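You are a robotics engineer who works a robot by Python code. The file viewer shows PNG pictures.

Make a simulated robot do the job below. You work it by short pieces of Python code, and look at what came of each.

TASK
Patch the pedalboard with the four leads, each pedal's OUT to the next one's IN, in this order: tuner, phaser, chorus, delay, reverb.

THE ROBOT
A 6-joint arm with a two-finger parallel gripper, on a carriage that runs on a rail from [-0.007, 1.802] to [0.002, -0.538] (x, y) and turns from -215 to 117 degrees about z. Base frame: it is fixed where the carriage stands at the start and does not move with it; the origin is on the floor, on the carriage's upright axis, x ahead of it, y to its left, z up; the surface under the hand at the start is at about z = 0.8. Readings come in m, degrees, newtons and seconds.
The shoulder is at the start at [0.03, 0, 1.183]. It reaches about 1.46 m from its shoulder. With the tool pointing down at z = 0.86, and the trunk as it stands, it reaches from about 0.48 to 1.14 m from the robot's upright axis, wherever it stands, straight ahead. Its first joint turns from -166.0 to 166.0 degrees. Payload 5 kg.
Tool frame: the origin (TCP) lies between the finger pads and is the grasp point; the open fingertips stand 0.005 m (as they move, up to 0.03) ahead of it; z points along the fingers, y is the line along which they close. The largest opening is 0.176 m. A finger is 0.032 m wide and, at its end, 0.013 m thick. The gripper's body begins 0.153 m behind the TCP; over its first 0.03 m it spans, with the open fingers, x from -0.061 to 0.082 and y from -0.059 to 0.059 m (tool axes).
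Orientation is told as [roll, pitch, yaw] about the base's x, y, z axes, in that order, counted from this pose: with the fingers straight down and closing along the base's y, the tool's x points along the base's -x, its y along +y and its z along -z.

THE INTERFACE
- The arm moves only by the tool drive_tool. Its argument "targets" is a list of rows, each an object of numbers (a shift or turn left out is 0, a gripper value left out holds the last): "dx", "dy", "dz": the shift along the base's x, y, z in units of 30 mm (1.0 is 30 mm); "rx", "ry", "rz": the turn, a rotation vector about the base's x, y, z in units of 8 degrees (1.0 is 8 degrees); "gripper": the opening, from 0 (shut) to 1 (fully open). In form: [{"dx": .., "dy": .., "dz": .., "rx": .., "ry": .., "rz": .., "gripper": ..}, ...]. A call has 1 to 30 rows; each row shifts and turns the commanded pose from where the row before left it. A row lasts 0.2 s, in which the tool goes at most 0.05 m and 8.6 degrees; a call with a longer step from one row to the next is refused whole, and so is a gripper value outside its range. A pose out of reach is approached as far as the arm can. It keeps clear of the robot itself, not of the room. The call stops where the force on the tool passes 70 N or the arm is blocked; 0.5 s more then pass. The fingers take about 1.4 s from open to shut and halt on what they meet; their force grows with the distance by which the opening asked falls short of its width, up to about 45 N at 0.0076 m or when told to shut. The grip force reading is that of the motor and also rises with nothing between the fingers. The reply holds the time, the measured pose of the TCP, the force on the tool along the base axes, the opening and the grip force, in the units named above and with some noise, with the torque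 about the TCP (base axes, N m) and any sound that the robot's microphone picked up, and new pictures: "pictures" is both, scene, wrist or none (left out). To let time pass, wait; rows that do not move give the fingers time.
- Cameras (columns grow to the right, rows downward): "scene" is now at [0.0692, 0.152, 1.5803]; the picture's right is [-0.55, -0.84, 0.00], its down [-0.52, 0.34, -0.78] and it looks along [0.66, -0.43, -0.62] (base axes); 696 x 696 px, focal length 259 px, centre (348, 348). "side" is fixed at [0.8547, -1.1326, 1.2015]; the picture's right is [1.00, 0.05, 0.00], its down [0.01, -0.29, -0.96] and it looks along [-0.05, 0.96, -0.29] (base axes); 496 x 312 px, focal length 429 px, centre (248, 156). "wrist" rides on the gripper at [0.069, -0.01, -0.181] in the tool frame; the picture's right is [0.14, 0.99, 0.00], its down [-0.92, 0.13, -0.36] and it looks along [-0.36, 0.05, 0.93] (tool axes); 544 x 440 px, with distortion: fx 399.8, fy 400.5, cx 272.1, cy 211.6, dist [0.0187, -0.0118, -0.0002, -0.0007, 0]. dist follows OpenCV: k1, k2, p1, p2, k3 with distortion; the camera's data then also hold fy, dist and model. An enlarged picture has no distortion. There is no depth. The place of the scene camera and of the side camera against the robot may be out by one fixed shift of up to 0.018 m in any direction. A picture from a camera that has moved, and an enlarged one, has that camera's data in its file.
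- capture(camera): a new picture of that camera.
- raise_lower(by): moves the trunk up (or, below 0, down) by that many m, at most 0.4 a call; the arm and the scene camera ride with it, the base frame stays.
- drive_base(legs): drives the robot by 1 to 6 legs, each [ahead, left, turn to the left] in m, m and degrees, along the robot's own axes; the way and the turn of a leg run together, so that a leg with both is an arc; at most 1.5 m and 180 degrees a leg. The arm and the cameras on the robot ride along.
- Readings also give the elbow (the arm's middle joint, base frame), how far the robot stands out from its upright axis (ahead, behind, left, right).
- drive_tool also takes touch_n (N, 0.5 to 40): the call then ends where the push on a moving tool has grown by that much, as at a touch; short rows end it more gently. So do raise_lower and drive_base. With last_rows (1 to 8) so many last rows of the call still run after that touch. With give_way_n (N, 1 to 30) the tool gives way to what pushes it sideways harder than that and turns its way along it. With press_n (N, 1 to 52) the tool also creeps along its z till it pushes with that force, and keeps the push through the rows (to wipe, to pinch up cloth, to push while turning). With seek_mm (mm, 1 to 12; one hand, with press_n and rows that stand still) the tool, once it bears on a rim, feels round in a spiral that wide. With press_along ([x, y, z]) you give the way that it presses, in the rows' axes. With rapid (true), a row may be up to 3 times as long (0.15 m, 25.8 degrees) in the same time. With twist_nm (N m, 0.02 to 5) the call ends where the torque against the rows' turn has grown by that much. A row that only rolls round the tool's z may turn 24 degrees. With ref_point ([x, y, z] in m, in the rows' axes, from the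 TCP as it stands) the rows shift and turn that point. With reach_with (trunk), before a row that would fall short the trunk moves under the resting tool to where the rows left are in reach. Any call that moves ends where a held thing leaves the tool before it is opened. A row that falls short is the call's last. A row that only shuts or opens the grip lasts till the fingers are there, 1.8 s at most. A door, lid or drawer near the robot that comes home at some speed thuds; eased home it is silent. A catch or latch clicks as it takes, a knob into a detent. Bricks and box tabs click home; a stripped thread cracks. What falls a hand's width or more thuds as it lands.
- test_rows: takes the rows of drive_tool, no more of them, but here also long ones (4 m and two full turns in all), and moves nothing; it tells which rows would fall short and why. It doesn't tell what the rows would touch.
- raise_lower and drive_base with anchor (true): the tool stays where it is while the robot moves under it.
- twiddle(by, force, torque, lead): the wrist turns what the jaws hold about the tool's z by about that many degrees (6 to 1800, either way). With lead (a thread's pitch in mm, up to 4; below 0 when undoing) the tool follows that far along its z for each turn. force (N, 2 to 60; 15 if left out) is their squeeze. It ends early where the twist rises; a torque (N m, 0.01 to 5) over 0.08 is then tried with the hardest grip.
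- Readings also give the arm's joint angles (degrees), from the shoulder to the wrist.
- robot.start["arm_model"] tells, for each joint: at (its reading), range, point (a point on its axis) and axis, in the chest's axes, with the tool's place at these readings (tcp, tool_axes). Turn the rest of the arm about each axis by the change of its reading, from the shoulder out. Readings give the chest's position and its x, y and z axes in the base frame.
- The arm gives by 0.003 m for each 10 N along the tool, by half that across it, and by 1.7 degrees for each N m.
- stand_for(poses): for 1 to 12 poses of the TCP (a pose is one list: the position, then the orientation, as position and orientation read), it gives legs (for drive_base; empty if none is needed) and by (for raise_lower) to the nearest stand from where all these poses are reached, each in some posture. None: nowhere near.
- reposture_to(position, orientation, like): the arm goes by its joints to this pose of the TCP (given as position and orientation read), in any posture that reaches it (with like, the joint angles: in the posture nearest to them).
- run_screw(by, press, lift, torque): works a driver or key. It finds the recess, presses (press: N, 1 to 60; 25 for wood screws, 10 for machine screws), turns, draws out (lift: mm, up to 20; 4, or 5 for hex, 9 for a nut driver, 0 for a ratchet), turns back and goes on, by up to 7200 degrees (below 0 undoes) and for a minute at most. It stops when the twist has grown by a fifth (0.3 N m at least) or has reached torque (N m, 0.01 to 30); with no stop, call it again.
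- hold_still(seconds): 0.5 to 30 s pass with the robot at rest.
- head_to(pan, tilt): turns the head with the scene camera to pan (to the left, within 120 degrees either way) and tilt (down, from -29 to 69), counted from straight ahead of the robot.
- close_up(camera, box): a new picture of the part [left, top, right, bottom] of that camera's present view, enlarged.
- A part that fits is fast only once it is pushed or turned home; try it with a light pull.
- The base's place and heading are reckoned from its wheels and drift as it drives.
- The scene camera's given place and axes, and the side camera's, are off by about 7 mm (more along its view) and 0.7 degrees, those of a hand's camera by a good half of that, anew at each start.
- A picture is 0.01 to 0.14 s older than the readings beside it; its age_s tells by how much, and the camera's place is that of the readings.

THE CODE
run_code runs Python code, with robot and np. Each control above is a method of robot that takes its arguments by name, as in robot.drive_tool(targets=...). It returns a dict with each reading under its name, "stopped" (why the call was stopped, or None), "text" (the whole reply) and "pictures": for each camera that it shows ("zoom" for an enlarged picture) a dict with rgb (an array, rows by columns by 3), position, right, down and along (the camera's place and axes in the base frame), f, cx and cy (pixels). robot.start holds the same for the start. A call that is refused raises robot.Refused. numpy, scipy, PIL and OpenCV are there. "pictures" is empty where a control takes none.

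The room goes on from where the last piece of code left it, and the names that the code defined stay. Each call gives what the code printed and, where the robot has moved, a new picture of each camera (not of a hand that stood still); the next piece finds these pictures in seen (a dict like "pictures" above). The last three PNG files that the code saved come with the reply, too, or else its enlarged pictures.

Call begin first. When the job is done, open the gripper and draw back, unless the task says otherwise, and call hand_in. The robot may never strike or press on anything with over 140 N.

Request:
begin()

```text
The code runs in /workdir/runs/start0.
t: 0.0
position: [0.6686, -0.3985, 1.0912]
orientation: [0.0, 0.1, 0.0]
contact_force: [-0.1, 0.6, 0.6]
torque: [-0.01, -0.03, -0.05]
gripper_width: 0.1759
gripper_force: 0.1
joint angles: [32.0, 31.5, 0.0, 101.5, 0.0, 47.0, -32.0]
elbow: [0.3469, -0.1978, 1.7131]
trunk travel left (down, up): [-0.15, 0.2]
robot x, y, heading: [-0.0003, -0.0002, -0.3]
stands out: [0.739, 0.247, 2.033, 0.768]
chest position: [-0.0001, 0.0001, 1.1831]
chest axes: [[1.0, 0.0, 0.0], [0.0, 1.0, 0.0], [0.0, 0.0, 1.0]]
head pan, tilt: [-33.0, 38.5]
at 0 s; pictures: scene, wrist, side
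```

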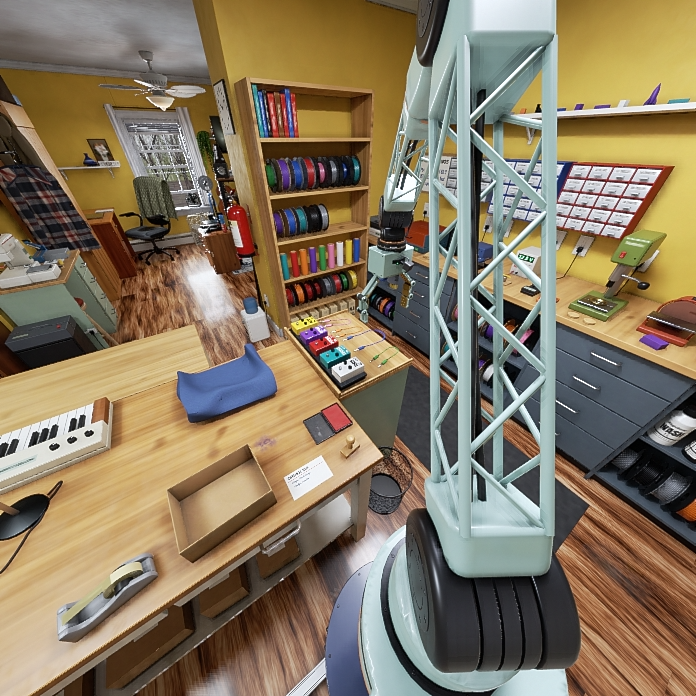

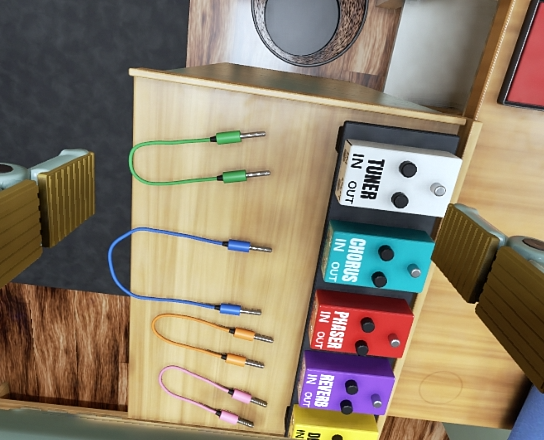

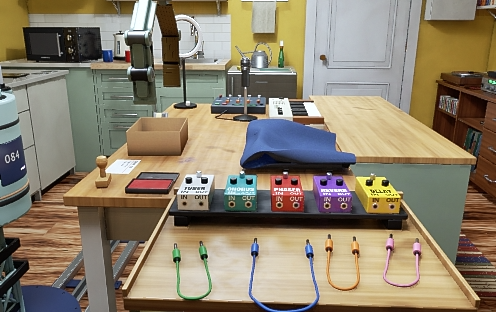

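```python
import numpy as np, json
from PIL import Image
print({k:v for k,v in robot.start.items() if k not in('pictures',)})
for k,p in robot.start['pictures'].items():
    print(k,{kk:vv for kk,vv in p.items() if kk!='rgb'})
r=robot.close_up(camera='side',box=[160,160,420,312])
Image.fromarray(r['pictures']['zoom']['rgb']).save('a.png')
print({kk:vv for kk,vv in r['pictures']['zoom'].items() if kk!='rgb'}, r['pictures']['zoom']['rgb'].shape)
r=robot.close_up(camera='side',box=[165,165,285,230])
Image.fromarray(r['pictures']['zoom']['rgb']).save('b.png')
r=robot.close_up(camera='wrist',box=[100,100,300,260])
Image.fromarray(r['pictures']['zoom']['rgb']).save('c.png')
```

```text
{'stopped': None, 'text': 't: 0.0\nposition: [0.6686, -0.3985, 1.0912]\norientation: [0.0, 0.1, 0.0]\ncontact_force: [-0.1, 0.6, 0.6]\ntorque: [-0.01, -0.03, -0.05]\ngripper_width: 0.1759\ngripper_force: 0.1\njoint angles: [32.0, 31.5, 0.0, 101.5, 0.0, 47.0, -32.0]\nelbow: [0.3469, -0.1978, 1.7131]\ntrunk travel left (down, up): [-0.15, 0.2]\nrobot x, y, heading: [-0.0003, -0.0002, -0.3]\nstands out: [0.739, 0.247, 2.033, 0.768]\nchest position: [-0.0001, 0.0001, 1.1831]\nchest axes: [[1.0, 0.0, 0.0], [0.0, 1.0, 0.0], [0.0, 0.0, 1.0]]\nhead pan, tilt: [-33.0, 38.5]', 't': 0.0, 'position': [0.6686, -0.3985, 1.0912], 'orientation': [0.0, 0.1, 0.0], 'contact_force': [-0.1, 0.6, 0.6], 'torque': [-0.01, -0.03, -0.05], 'gripper_width': 0.1759, 'gripper_force': 0.1, 'joint angles': [32.0, 31.5, 0.0, 101.5, 0.0, 47.0, -32.0], 'elbow': [0.3469, -0.1978, 1.7131], 'trunk travel left (down, up)': [-0.15, 0.2], 'robot x, y, heading': [-0.0003, -0.0002, -0.3], 'stands out': [0.739, 0.247, 2.033, 0.768], 'chest position': [-0.0001, 0.0001, 1.1831], 'chest axes': [[1.0, 0.0, 0.0], [0.0, 1.0, 0.0], [0.0, 0.0, 1.0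]], 'head pan, tilt': [-33.0, 38.5], 'arm_model': {'at': [32.0, 31.47, 0.0, 101.52, 0.0, 47.0, -32.0], 'range': [[-164.0, 164.0], [-84.0, 118.0], [0.0, 0.0], [2.0, 147.0], [-164.0, 164.0], [-115.0, 115.0], [-172.0, 172.0]], 'point': [[0.03, 0.0, -0.178], [0.03, 0.0, 0.0], [0.1163, -0.0539, 0.1662], [0.3502, -0.2001, 0.5306], [0.4695, -0.2747, 0.4608], [0.6679, -0.3987, 0.2427], [0.6679, -0.3987, 0.1727]], 'axis': [[0.0, 0.0, -1.0], [0.53, 0.848, 0.0], [0.0, 0.0, 0.0], [0.53, 0.848, 0.0], [0.6202, -0.3876, -0.6819], [0.5299, 0.848, 0.0], [0.0, 0.0, -1.0]], 'slides': [False, False, False, False, False, False, False], 'tcp': [0.6679, -0.3987, -0.0903], 'tool_axes': [[-1.0, 0.0, 0.0], [0.0, 1.0, 0.0], [0.0, 0.0, -1.0]]}}
scene {'position': array([0.0692, 0.152 , 1.5803]), 'right': array([-0.5453, -0.8383,  0.    ]), 'down': array([-0.522 ,  0.3396, -0.7825]), 'along': array([ 0.6559, -0.4266, -0.6227]), 'f': 259.3, 'cx': 348.0, 'cy': 348.0, 'age_s': 0.049}
wrist {'position': array([ 0.5985, -0.4077,  1.2732]), 'right': array([-1.382e-01,  9.904e-01,  2.000e-04]), 'down': array([0.9232, 0.1289, 0.362 ]), 'along': array([ 0.3585,  0.0502, -0.9321]), 'f': 399.8, 'cx': 272.1, 'cy': 211.6, 'fy': 400.5, 'dist': array([ 0.0187, -0.0118, -0.0002, -0.0007,  0.    ]), 'model': 'radial', 'age_s': 0.026}
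side {'position': array([ 0.8547, -1.1326,  1.2015]), 'right': array([0.9987, 0.051 , 0.    ]), 'down': array([ 0.0148, -0.2901, -0.9569]), 'along': array([-0.0488,  0.9556, -0.2904]), 'f': 428.6, 'cx': 248.0, 'cy': 156.0, 'age_s': 0.117}
{'position': array([ 0.8547, -1.1326,  1.2015]), 'right': array([0.9987, 0.051 , 0.    ]), 'down': array([ 0.0148, -0.2901, -0.9569]), 'along': array([-0.0488,  0.9556, -0.2904]), 'f': 817.6, 'cx': 167.9, 'cy': 14.4, 'age_s': 0.117} (312, 496, 3)
at 0 s; pictures: a.png, b.png, c.png
```

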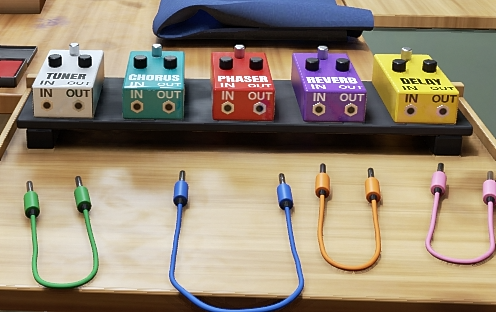

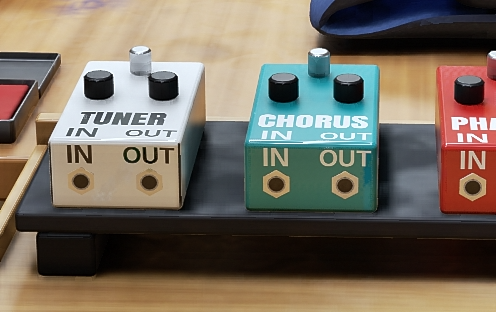

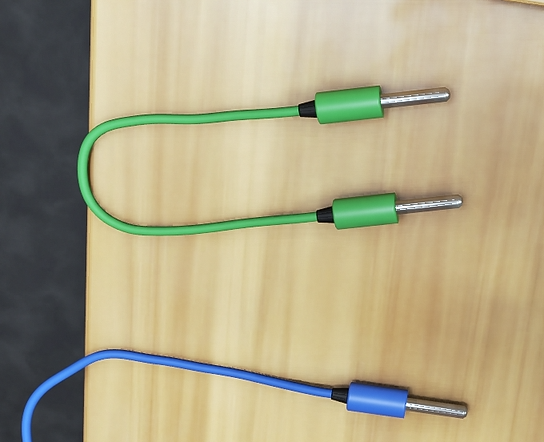

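```python
import cv2
from scipy.spatial.transform import Rotation as Rot
R0=np.diag([-1.,1,-1])
def RM(o): return Rot.from_euler('xyz',o,degrees=True).as_matrix()@R0
def OR(R): return Rot.from_matrix(R@R0.T).as_euler('xyz',degrees=True)
S={'last':robot.start}
def upd(r):
    if 'position' in r: S['last']=r
    return r
def pose(): 
    r=S['last']; return np.array(r['position']),RM(r['orientation'])
def brief(r):
    print('t',r['t'],'p',r['position'],'o',r['orientation'],'F',r['contact_force'],'T',r['torque'],'w',r['gripper_width'],'gf',r['gripper_force'],'stop',r['stopped'])
def ray(p,uv):
    uv=np.array(uv,float).reshape(-1,2)
    if 'dist' in p and p['dist'] is not None:
        K=np.array([[p['f'],0,p['cx']],[0,p.get('fy',p['f']),p['cy']],[0,0,1]])
        n=cv2.undistortPoints(uv.reshape(-1,1,2),K,np.array(p['dist'],float)).reshape(-1,2)
    else:
        n=(uv-[p['cx'],p['cy']])/[p['f'],p.get('fy',p['f'])]
    d=n[:,:1]*p['right']+n[:,1:]*p['down']+p['along']
    return d/np.linalg.norm(d,axis=1,keepdims=True)
def onz(p,uv,z):
    d=ray(p,uv); t=(z-p['position'][2])/d[:,2]
    return p['position']+d*t[:,None]
def proj(p,X):
    X=np.array(X,float).reshape(-1,3)-p['position']
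    c=np.stack([X@p['right'],X@p['down'],X@p['along']],1)
    if 'dist' in p and p['dist'] is not None:
        K=np.array([[p['f'],0,p['cx']],[0,p.get('fy',p['f']),p['cy']],[0,0,1]])
        return cv2.projectPoints(c,np.zeros(3),np.zeros(3),K,np.array(p['dist'],float))[0].reshape(-1,2)
    return c[:,:2]/c[:,2:]*[p['f'],p.get('fy',p['f'])]+[p['cx'],p['cy']]
def tri(obs):
    A=np.zeros((3,3));b=np.zeros(3)
    for p,uv in obs:
        d=ray(p,uv)[0];M=np.eye(3)-np.outer(d,d);A+=M;b+=M@p['position']
    X=np.linalg.solve(A,b)
    return X,[np.round(proj(p,X)[0]-uv,1) for p,uv in obs]
def rows_to(p1,R1,p0,R0_,step=0.04,rstep=7.5,grip=None):
    dp=np.array(p1)-p0; rv=Rot.from_matrix(R1@R0_.T).as_rotvec(degrees=True)
    n=max(1,int(np.ceil(max(np.linalg.norm(dp)/step,np.linalg.norm(rv)/rstep))))
    row=dict(dx=dp[0]/n/.03,dy=dp[1]/n/.03,dz=dp[2]/n/.03,rx=rv[0]/n/8,ry=rv[1]/n/8,rz=rv[2]/n/8)
    row={k:float(v) for k,v in row.items()}
    if grip is not None: row['gripper']=float(grip)
    return [dict(row) for _ in range(n)]
W=robot.start['pictures']['wrist'];SD=robot.start['pictures']['side']
for n,a,b in [('g1',(265,133),(175,243)),('g2',(270,173),(201,241)),('b1',(271,250),(255,238)),('b2',(261,312),(307,239)),('o1',(273,338),(329,234)),('o2',(264,366),(354,236)),('p1',(267,404),(391,234)),('p2',(254,428),(417,238))]:
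    print(n,tri([(W,a),(SD,b)]))
for P in ([0.68,-0.48,0.81],[1.15,-0.42,0.81],[1.15,-0.33,0.86],[1.15,-0.42,1.0]):
    print(P,robot.stand_for(poses=[P+[0,0,93]])['text'])
p0,Rc=pose()
print(robot.test_rows(targets=rows_to([1.15,-0.42,0.81],RM([0,0,93]),p0,Rc,step=.1,rstep=20))['text'])
```

```text
g1 (array([ 0.68017919, -0.40501046,  0.80522733]), [array([-0.4, -2. ]), array([ 1.2, -0.4])])
g2 (array([ 0.72770415, -0.39249134,  0.80412728]), [array([-0.3, -1.6]), array([ 0.9, -0.4])])
b1 (array([ 0.83076778, -0.37679471,  0.80493224]), [array([-0.1, -0.8]), array([ 0.5, -0.3])])
b2 (array([ 0.93034993, -0.37678626,  0.80423264]), [array([0.1, 0.7]), array([-0.4,  0.3])])
o1 (array([ 0.97468084, -0.35351139,  0.80304482]), [array([0.2, 1.8]), array([-1. ,  0.8])])
o2 (array([ 1.02372669, -0.36017192,  0.80427369]), [array([0.1, 0.9]), array([-0.4,  0.4])])
p1 (array([ 1.09915853, -0.3454644 ,  0.80236116]), [array([0.1, 1.5]), array([-0.7,  0.7])])
p2 (array([ 1.1467735 , -0.35989455,  0.80392153]), [array([0., 0.]), array([ 0., -0.])])
[0.68, -0.48, 0.81] legs: []
by: 0.0
[1.15, -0.42, 0.81] legs: None
by: None
[1.15, -0.33, 0.86] legs: None
by: None
[1.15, -0.42, 1.0] legs: None
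by: None
would fall short: row 6 (row 6: the arm is stretched; short by 0.086 m and 15.0 degrees; no clear posture reaches the last pose from here; with reach_with the robot looks for a place from which the rows are in reach)
at 0 s; pictures: scene, wrist, side
```

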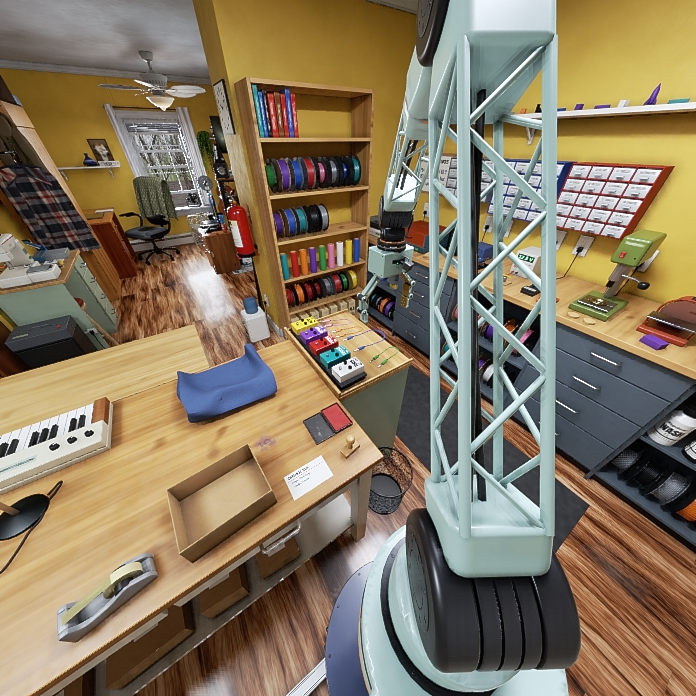

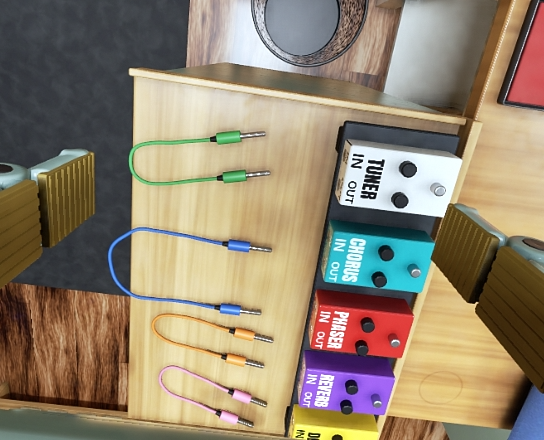

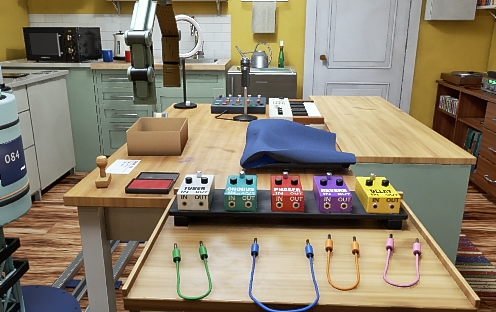

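```python
r=upd(robot.drive_base(legs=[[0,-0.33,0]],anchor=True)); print(r['text'])
r=upd(robot.head_to(pan=-10,tilt=42)); 
p0,Rc=pose()
for P,o in [([1.15,-0.40,0.81],[0,0,93]),([1.13,-0.27,0.86],[0,0,93]),([1.10,-0.40,0.95],[0,0,93])]:
    print(P,robot.test_rows(targets=rows_to(P,RM(o),p0,Rc,step=.1,rstep=20))['text'])
```

```text
t: 7.0
position: [0.6681, -0.3978, 1.0921]
orientation: [0.0, 0.1, 0.0]
contact_force: [0.8, 0.5, 0.8]
torque: [-0.04, -0.01, 0.02]
gripper_width: 0.1759
gripper_force: 0.0
joint angles: [6.2, 24.0, 0.0, 116.2, -0.1, 39.8, -6.1]
elbow: [0.332, -0.36, 1.7594]
trunk travel left (down, up): [-0.15, 0.2]
robot x, y, heading: [-0.0017, -0.3271, 0.1]
stands out: [0.728, 0.247, 2.36, 0.441]
chest position: [0.0005, -0.3288, 1.1822]
chest axes: [[1.0, 0.0, 0.0], [0.0, 1.0, 0.0], [0.0, 0.0, 1.0]]
head pan, tilt: [-33.0, 38.5]
[1.15, -0.4, 0.81] every row is in reach
[1.13, -0.27, 0.86] every row is in reach
[1.1, -0.4, 0.95] every row is in reach
at 8 s; pictures: scene, wrist, side
```

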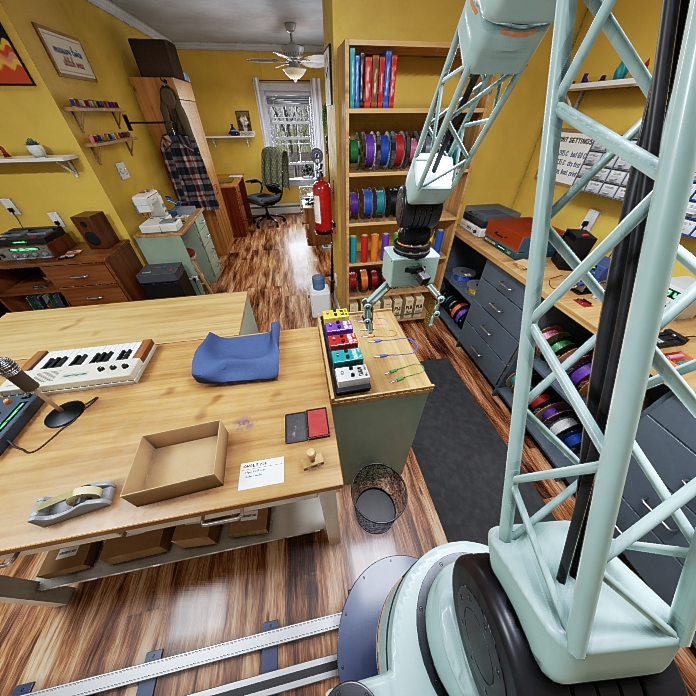

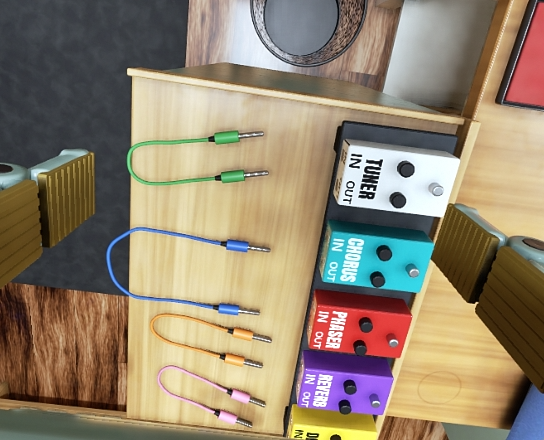

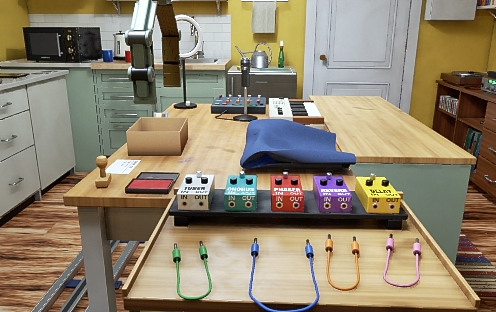

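```python
def goto(P,o=None,R=None,step=0.035,rstep=7.5,grip=None,pics=None,quiet=False,**kw):
    p0,Rc=pose()
    R1=R if R is not None else (RM(o) if o is not None else Rc)
    rows=rows_to(P,R1,p0,Rc,step,rstep,grip)
    r=None
    for i in range(0,len(rows),30):
        a=dict(targets=rows[i:i+30],**kw)
        if pics and i+30>=len(rows): a['pictures']=pics
        r=upd(robot.drive_tool(**a))
        if r['stopped']: break
    if not quiet: brief(r)
    return r
def save(p,name,scale=1):
    im=Image.fromarray(p['rgb'])
    if scale!=1: im=im.resize((int(im.width*scale),int(im.height*scale)),Image.LANCZOS)
    im.save(name)
def cap(c='wrist'): return robot.capture(camera=c)['pictures'][c]
def zoom(c,box): return robot.close_up(camera=c,box=[float(b) for b in box])['pictures']['zoom']
r=goto([0.80,-0.36,1.03],[0,0,92],grip=0.2)
print(r['text'])
V={}
V['a']=cap(); save(V['a'],'a.png')
```

```text
t 11.4 p [0.7991, -0.3575, 1.0299] o [0.4, -0.1, 92.4] F [-0.1, -0.3, -0.4] T [0.06, 0.0, 0.01] w 0.035 gf 0.0 stop None
t: 11.4
position: [0.7991, -0.3575, 1.0299]
orientation: [0.4, -0.1, 92.4]
contact_force: [-0.1, -0.3, -0.4]
torque: [0.06, 0.0, 0.01]
gripper_width: 0.035
gripper_force: 0.0
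joint angles: [2.3, 36.3, 0.0, 101.3, 0.1, 42.7, -94.7]
elbow: [0.4528, -0.345, 1.6774]
joints allow a turn about the tool's z of: [260.0, -70.0]
trunk travel left (down, up): [-0.15, 0.2]
robot x, y, heading: [-0.0017, -0.3272, 0.1]
stands out: [0.861, 0.247, 2.36, 0.441]
chest position: [0.0005, -0.329, 1.1822]
chest axes: [[1.0, -0.0001, 0.0], [0.0001, 1.0, 0.0001], [0.0, -0.0001, 1.0]]
head pan, tilt: [-10.0, 42.0]
at 11 s; pictures: scene, wrist, side, a.png
```

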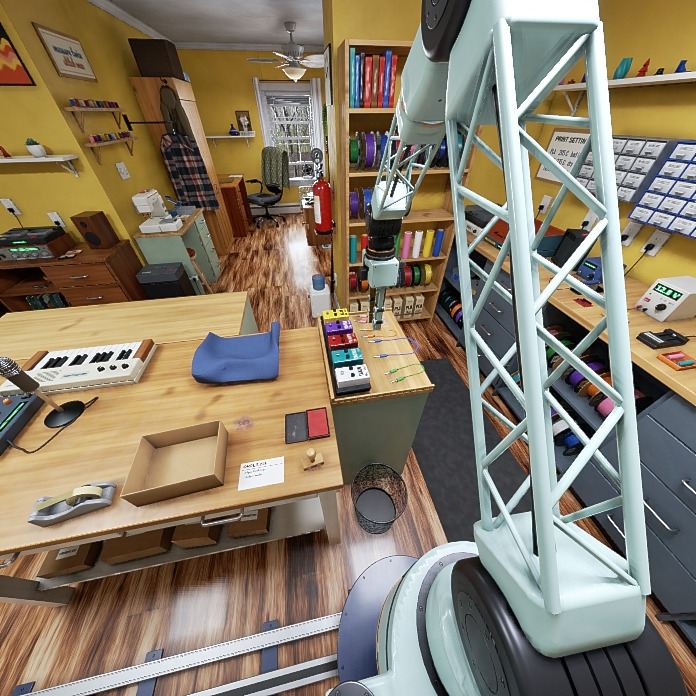

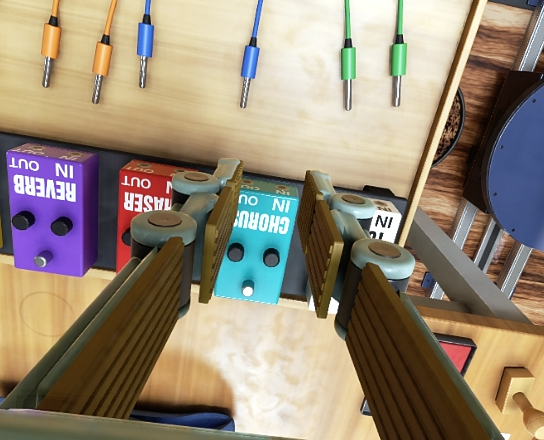

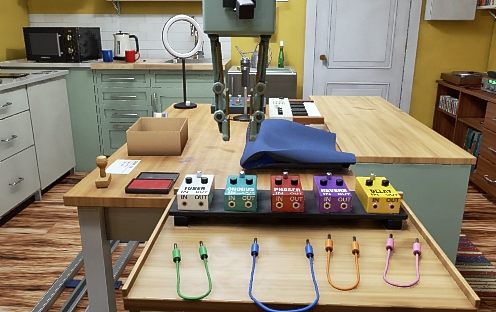

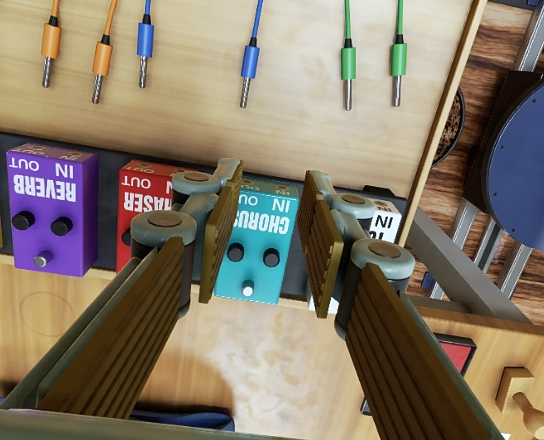

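```python
z=zoom('side',[180,70,300,146]); save(z,'a.png',2)
p0,Rc=pose(); print(proj(z,p0)*2, z['f'])
print((p0-z['position'])@z['along']/z['f']/2*1000,'mm/px')
```

```text
[[490.63001684 433.47789793]] 1759.5
0.22541389030974712 mm/px
at 11 s; pictures: a.png
```

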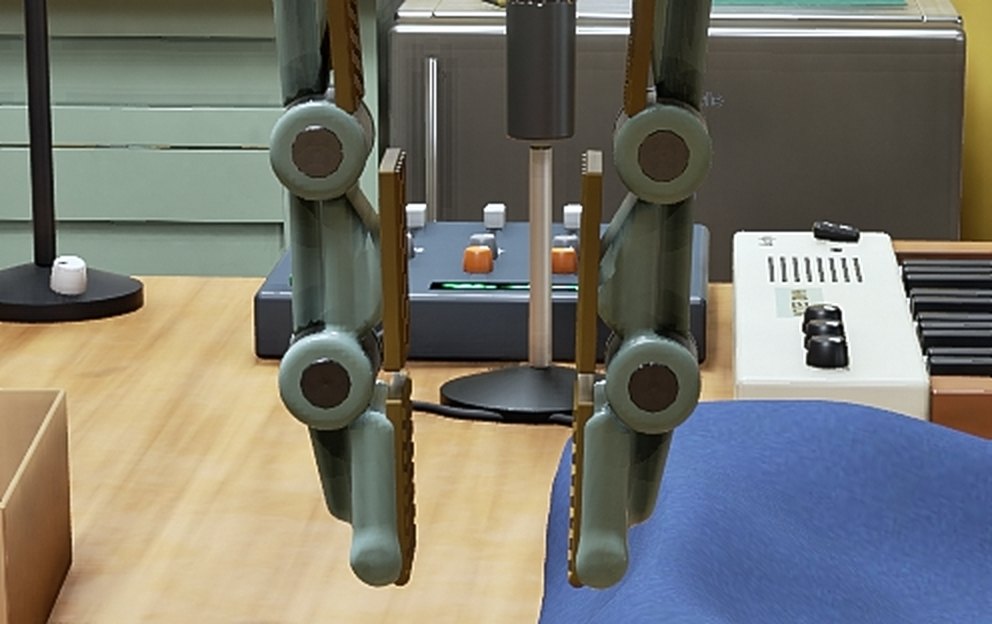

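```python
def Rt(yaw=92,tilt=0,lean=0):
    # yaw about z; tilt: fingers toward +y ; lean: fingers toward +x
    return (Rot.from_euler('z',yaw-90,degrees=True)*Rot.from_euler('y',-lean,degrees=True)*Rot.from_euler('x',tilt,degrees=True)*Rot.from_euler('z',90,degrees=True)).as_matrix()@R0
def still(s=0.5): return upd(robot.hold_still(seconds=s))
def shot(name):
    r=still(0.5); p=cap(); p['tcp']=np.array(r['position']); p['o']=r['orientation']; V[name]=p; return p
goto([0.80,-0.44,1.0],R=Rt(92),grip=1.0); shot('l1')
goto([1.03,-0.42,1.0],R=Rt(92)); shot('l2')
save(V['l1'],'a.png',2); save(V['l2'],'b.png',2)
```

```text
t 12.8 p [0.7986, -0.4407, 1.0009] o [-0.5, -0.3, 91.6] F [0.2, -0.5, -0.5] T [0.02, -0.05, 0.03] w 0.1756 gf 0.0 stop None
t 15.1 p [1.0302, -0.4211, 0.9988] o [0.5, 0.0, 92.2] F [0.1, 0.3, -0.2] T [0.0, -0.05, -0.01] w 0.1756 gf 0.0 stop None
at 16 s; pictures: scene, wrist, side, a.png, b.png
```

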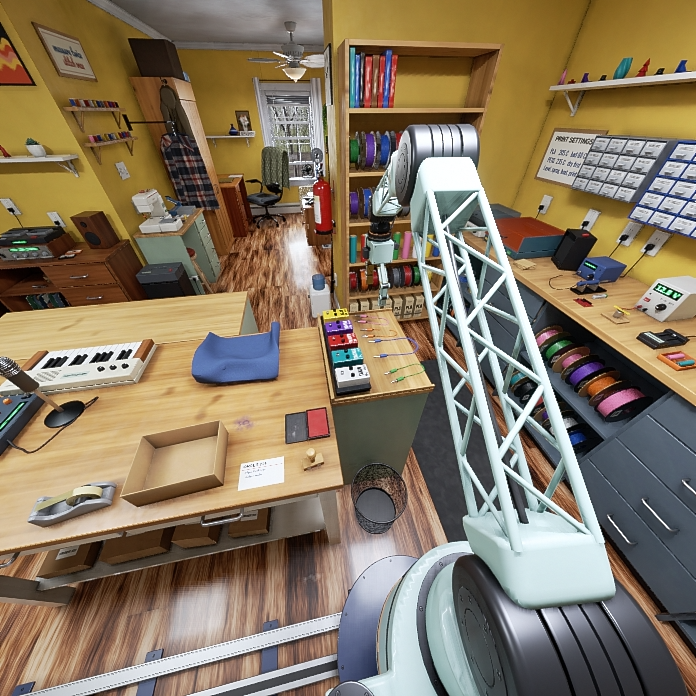

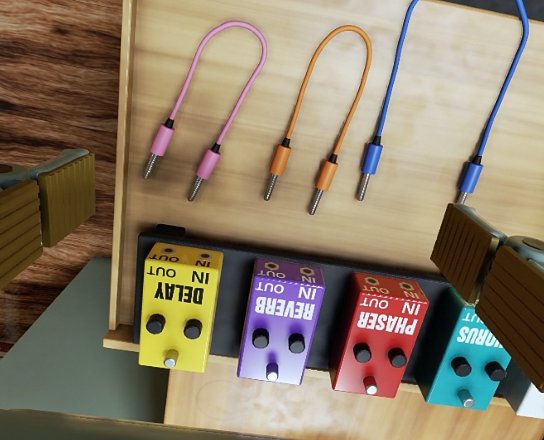

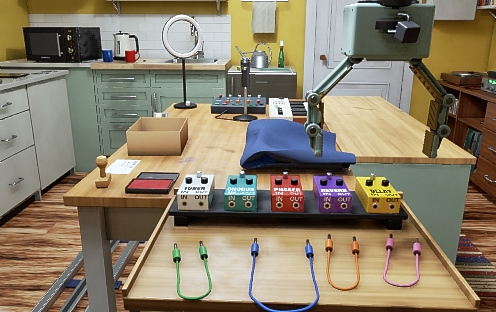

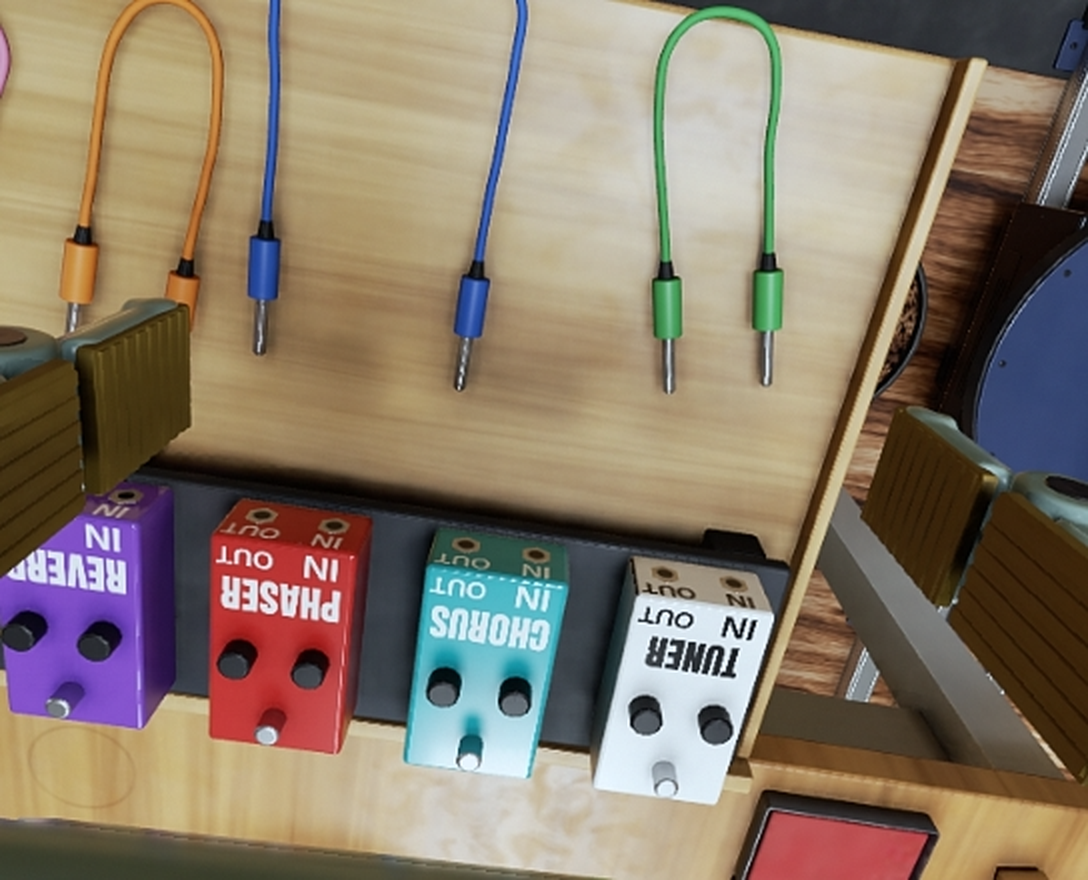

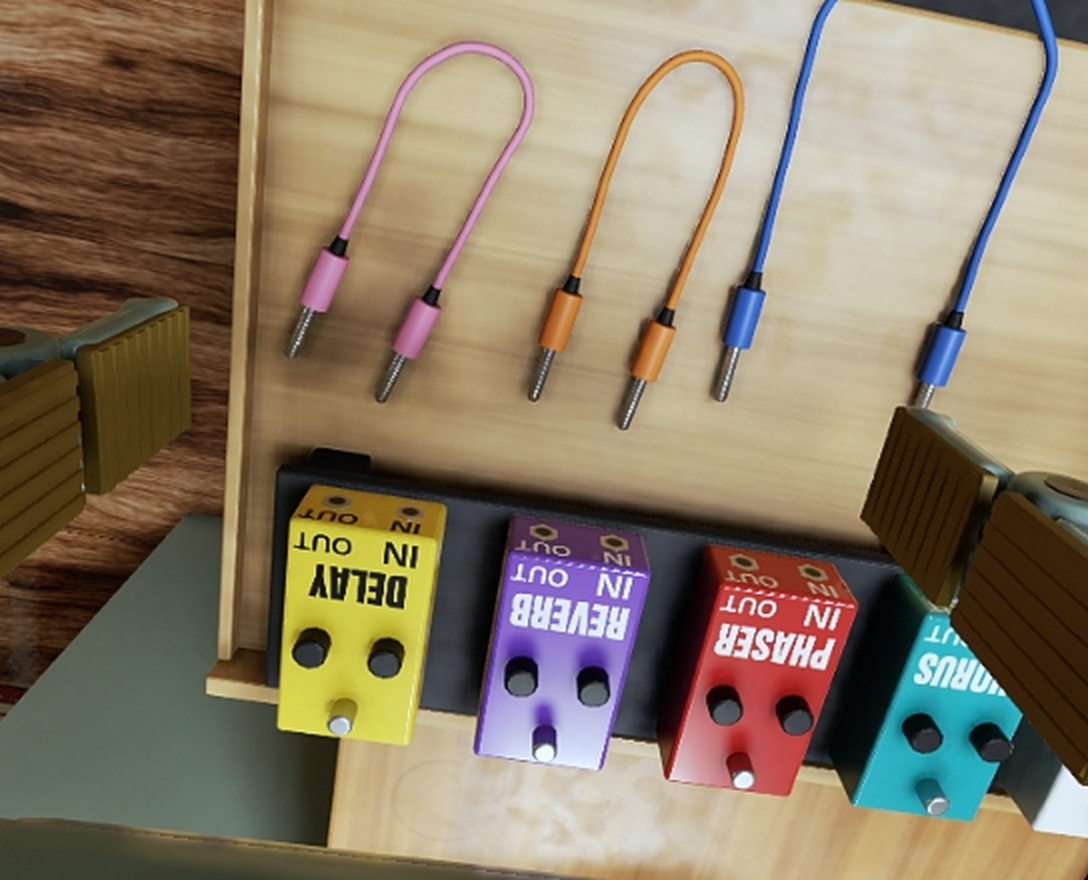

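```python
goto([1.04,-0.37,0.92],R=Rt(92,35)); shot('t1')
goto([0.92,-0.375,0.92],R=Rt(92,35)); shot('t2')
goto([0.79,-0.38,0.92],R=Rt(92,35)); shot('t3')
save(V['t1'],'a.png',2); save(V['t2'],'b.png',2); save(V['t3'],'c.png',2)
```

```text
t 17.1 p [1.0406, -0.3694, 0.9228] o [-0.1, -34.6, 92.0] F [0.8, -0.1, 0.3] T [0.03, 0.03, -0.01] w 0.1756 gf 0.1 stop None
t 18.9 p [0.9204, -0.3747, 0.9169] o [-0.9, -35.2, 91.8] F [-0.5, -0.4, 0.1] T [-0.02, 0.06, 0.03] w 0.1756 gf 0.0 stop None
t 20.6 p [0.7896, -0.3784, 0.9195] o [-0.4, -34.9, 92.0] F [0.2, 0.1, 0.7] T [0.01, 0.03, 0.0] w 0.1756 gf 0.0 stop None
at 21 s; pictures: scene, wrist, side, a.png, b.png, c.png
```

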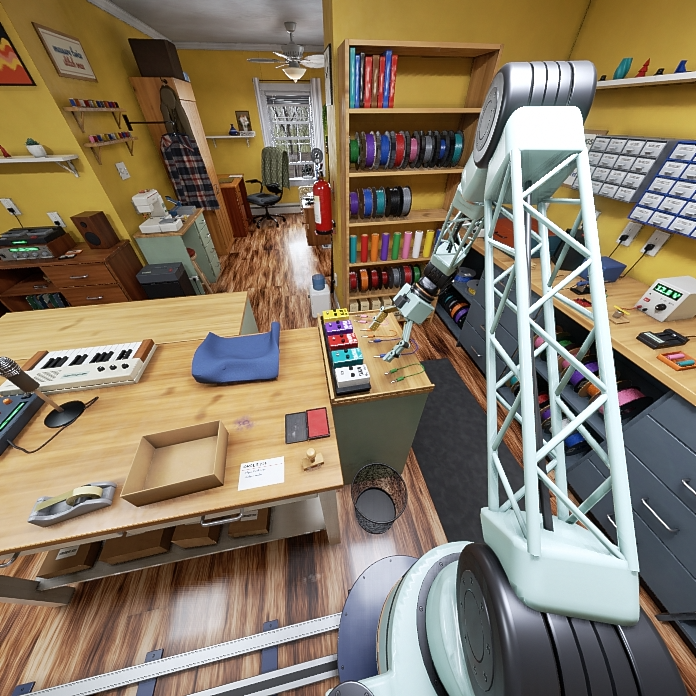

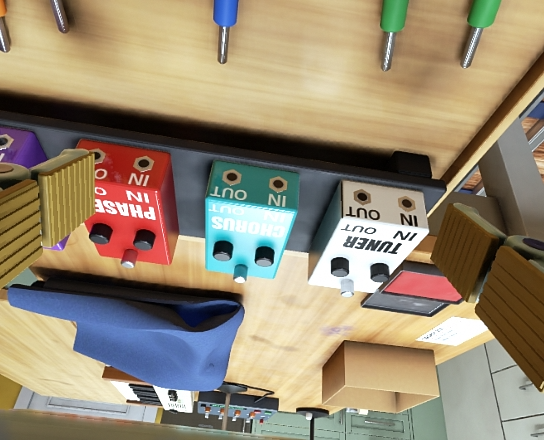

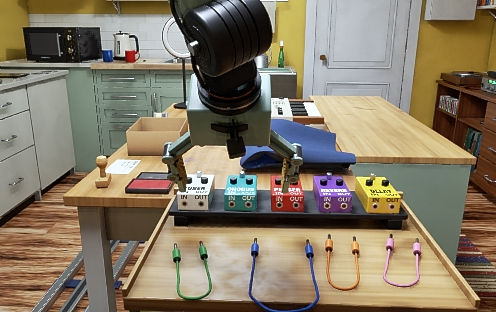

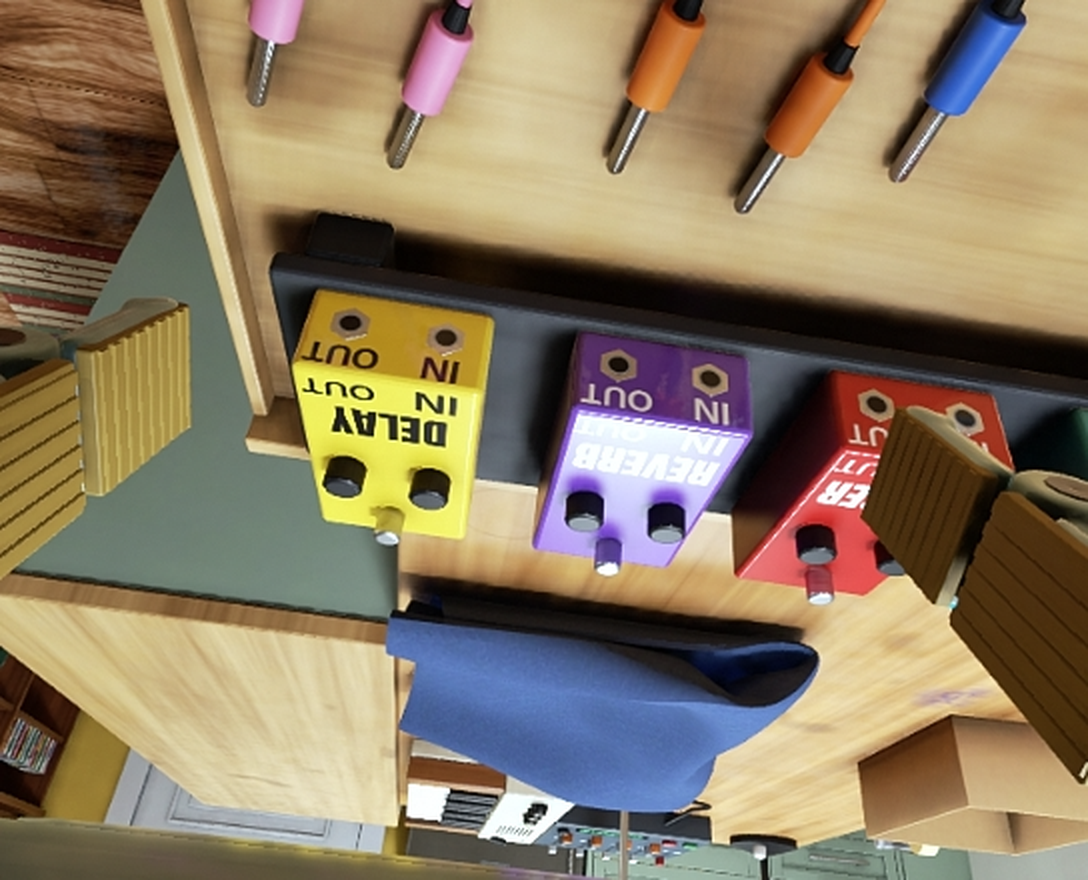

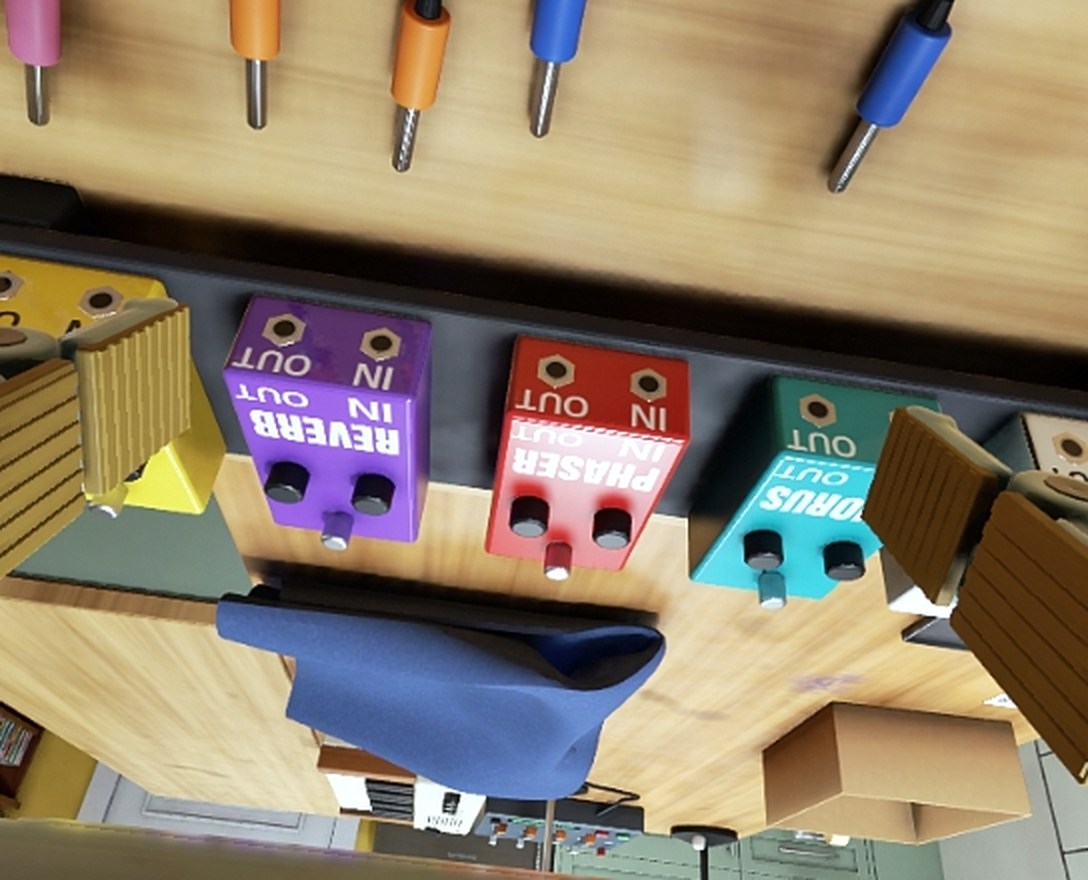

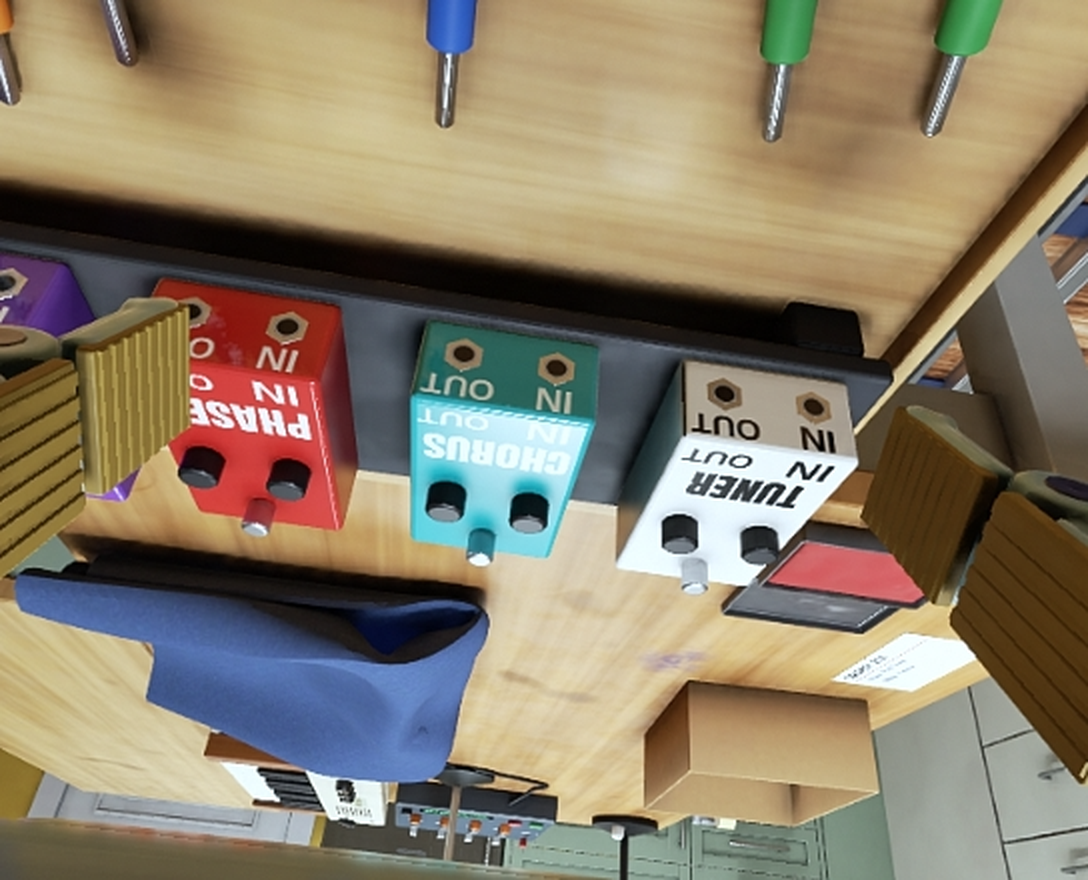

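```python
names=['Ti','To','Ci','Co','Pi','Po','Ri','Ro','Di','Do']
init={'l1':{'Ti':(734,583),'To':(664,574),'Ci':(536,555),'Co':(466,544),'Pi':(333,526),'Po':(261,514),'Ri':(126,495)},
'l2':{'Pi':(813,573),'Po':(744,563),'Ri':(614,542),'Ro':(543,532),'Di':(410,512),'Do':(337,501)},
't1':{'Pi':(964,417),'Po':(876,404),'Ri':(710,379),'Ro':(619,365),'Di':(446,338),'Do':(350,323)},
't2':{'Co':(818,409),'Pi':(648,383),'Po':(555,370),'Ri':(381,343),'Ro':(284,329),'Di':(101,301)},
't3':{'Ti':(814,407),'To':(724,392),'Ci':(556,368),'Co':(464,354),'Pi':(287,327)}}
J={}
for n in names:
    o=[(V[k],np.array(d[n])/2) for k,d in init.items() if n in d]
    X,e=tri(o); J[n]=X; print(n,X.round(4),e)
goto([0.80,-0.37,0.94],R=Rt(60,30)); shot('y1')
goto([0.80,-0.37,0.94],R=Rt(125,30)); shot('y2')
goto([0.93,-0.36,0.95],R=Rt(125,30)); shot('y3')
goto([1.0,-0.36,0.95],R=Rt(60,30)); shot('y4')
goto([0.98,-0.37,0.95],R=Rt(92,20,20)); shot('y5')
goto([0.85,-0.37,0.95],R=Rt(92,20,-20)); shot('y6')
ims=[]
for k in ['y1','y2','y3','y4','y5','y6']:
    im=V[k]['rgb'].copy()
    for n in names:
        u=proj(V[k],J[n])[0]; cv2.circle(im,(int(u[0]),int(u[1])),10,(0,255,0),1)
    ims.append(im)
Image.fromarray(np.vstack([np.hstack(ims[:3]),np.hstack(ims[3:])])).save('a.png')
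```

```text
Ti [ 0.6885 -0.3194  0.8546] [array([ 0.4, -0.1]), array([-0.5, -0. ])]
To [ 0.7212 -0.3173  0.8525] [array([ 0.6, -0.1]), array([-0.8, -0. ])]
Ci [ 0.7826 -0.3176  0.8535] [array([0.7, 0. ]), array([-0.9, -0.1])]
Co [ 0.8161 -0.3154  0.8521] [array([0. , 1.6]), array([ 2.3, -1.9]), array([-2.1,  0.1])]
Pi [ 0.879  -0.3112  0.8494] [array([-0.3,  3. ]), array([1.4, 0.5]), array([ 1.4, -3. ]), array([-0. , -1.8]), array([-2.6,  0.4])]
Po [ 0.9135 -0.3125  0.8513] [array([-2.1,  3.3]), array([ 1.5, -0.1]), array([ 1.7, -2.6]), array([-0.9, -1.6])]
Ri [ 0.9752 -0.3119  0.8509] [array([-2.5,  3.1]), array([2. , 0.5]), array([ 1.5, -3.2]), array([-1.5, -1.7])]
Ro [ 1.009  -0.3104  0.8515] [array([1.5, 1.6]), array([ 0.1, -1.7]), array([-2.3, -0.3])]
Di [ 1.0707 -0.3095  0.8509] [array([1.6, 1.9]), array([-0.2, -1.9]), array([-2.6, -0.4])]
Do [ 1.1036 -0.3138  0.8563] [array([1.2, 0.2]), array([-1.6, -0.2])]
t 22.7 p [0.7998, -0.3725, 0.9404] o [0.0, -30.3, 59.8] F [-0.3, -0.1, 0.4] T [0.04, -0.04, -0.01] w 0.1756 gf 0.1 stop None
t 25.5 p [0.7996, -0.3697, 0.9417] o [-0.1, -29.9, 125.1] F [-0.5, -0.3, 1.0] T [-0.06, -0.05, -0.01] w 0.1756 gf 0.0 stop None
t 27.2 p [0.9304, -0.3587, 0.9489] o [0.9, -30.0, 125.0] F [-0.4, 0.5, 0.3] T [-0.11, -0.02, -0.01] w 0.1756 gf 0.2 stop None
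t 30.0 p [0.9988, -0.3629, 0.9507] o [0.0, -30.4, 60.0] F [0.8, 0.0, 0.7] T [-0.03, 0.09, 0.03] w 0.1756 gf 0.1 stop None
t 31.9 p [0.9813, -0.369, 0.9501] o [-21.5, -18.7, 99.2] F [1.1, -0.4, 0.2] T [0.04, -0.01, 0.04] w 0.1756 gf 0.2 stop None
t 34.0 p [0.849, -0.3724, 0.9514] o [20.8, -18.9, 84.8] F [-1.3, -0.1, 0.8] T [-0.02, -0.12, -0.04] w 0.1756 gf 0.0 stop None
at 34 s; pictures: scene, wrist, side, a.png
```

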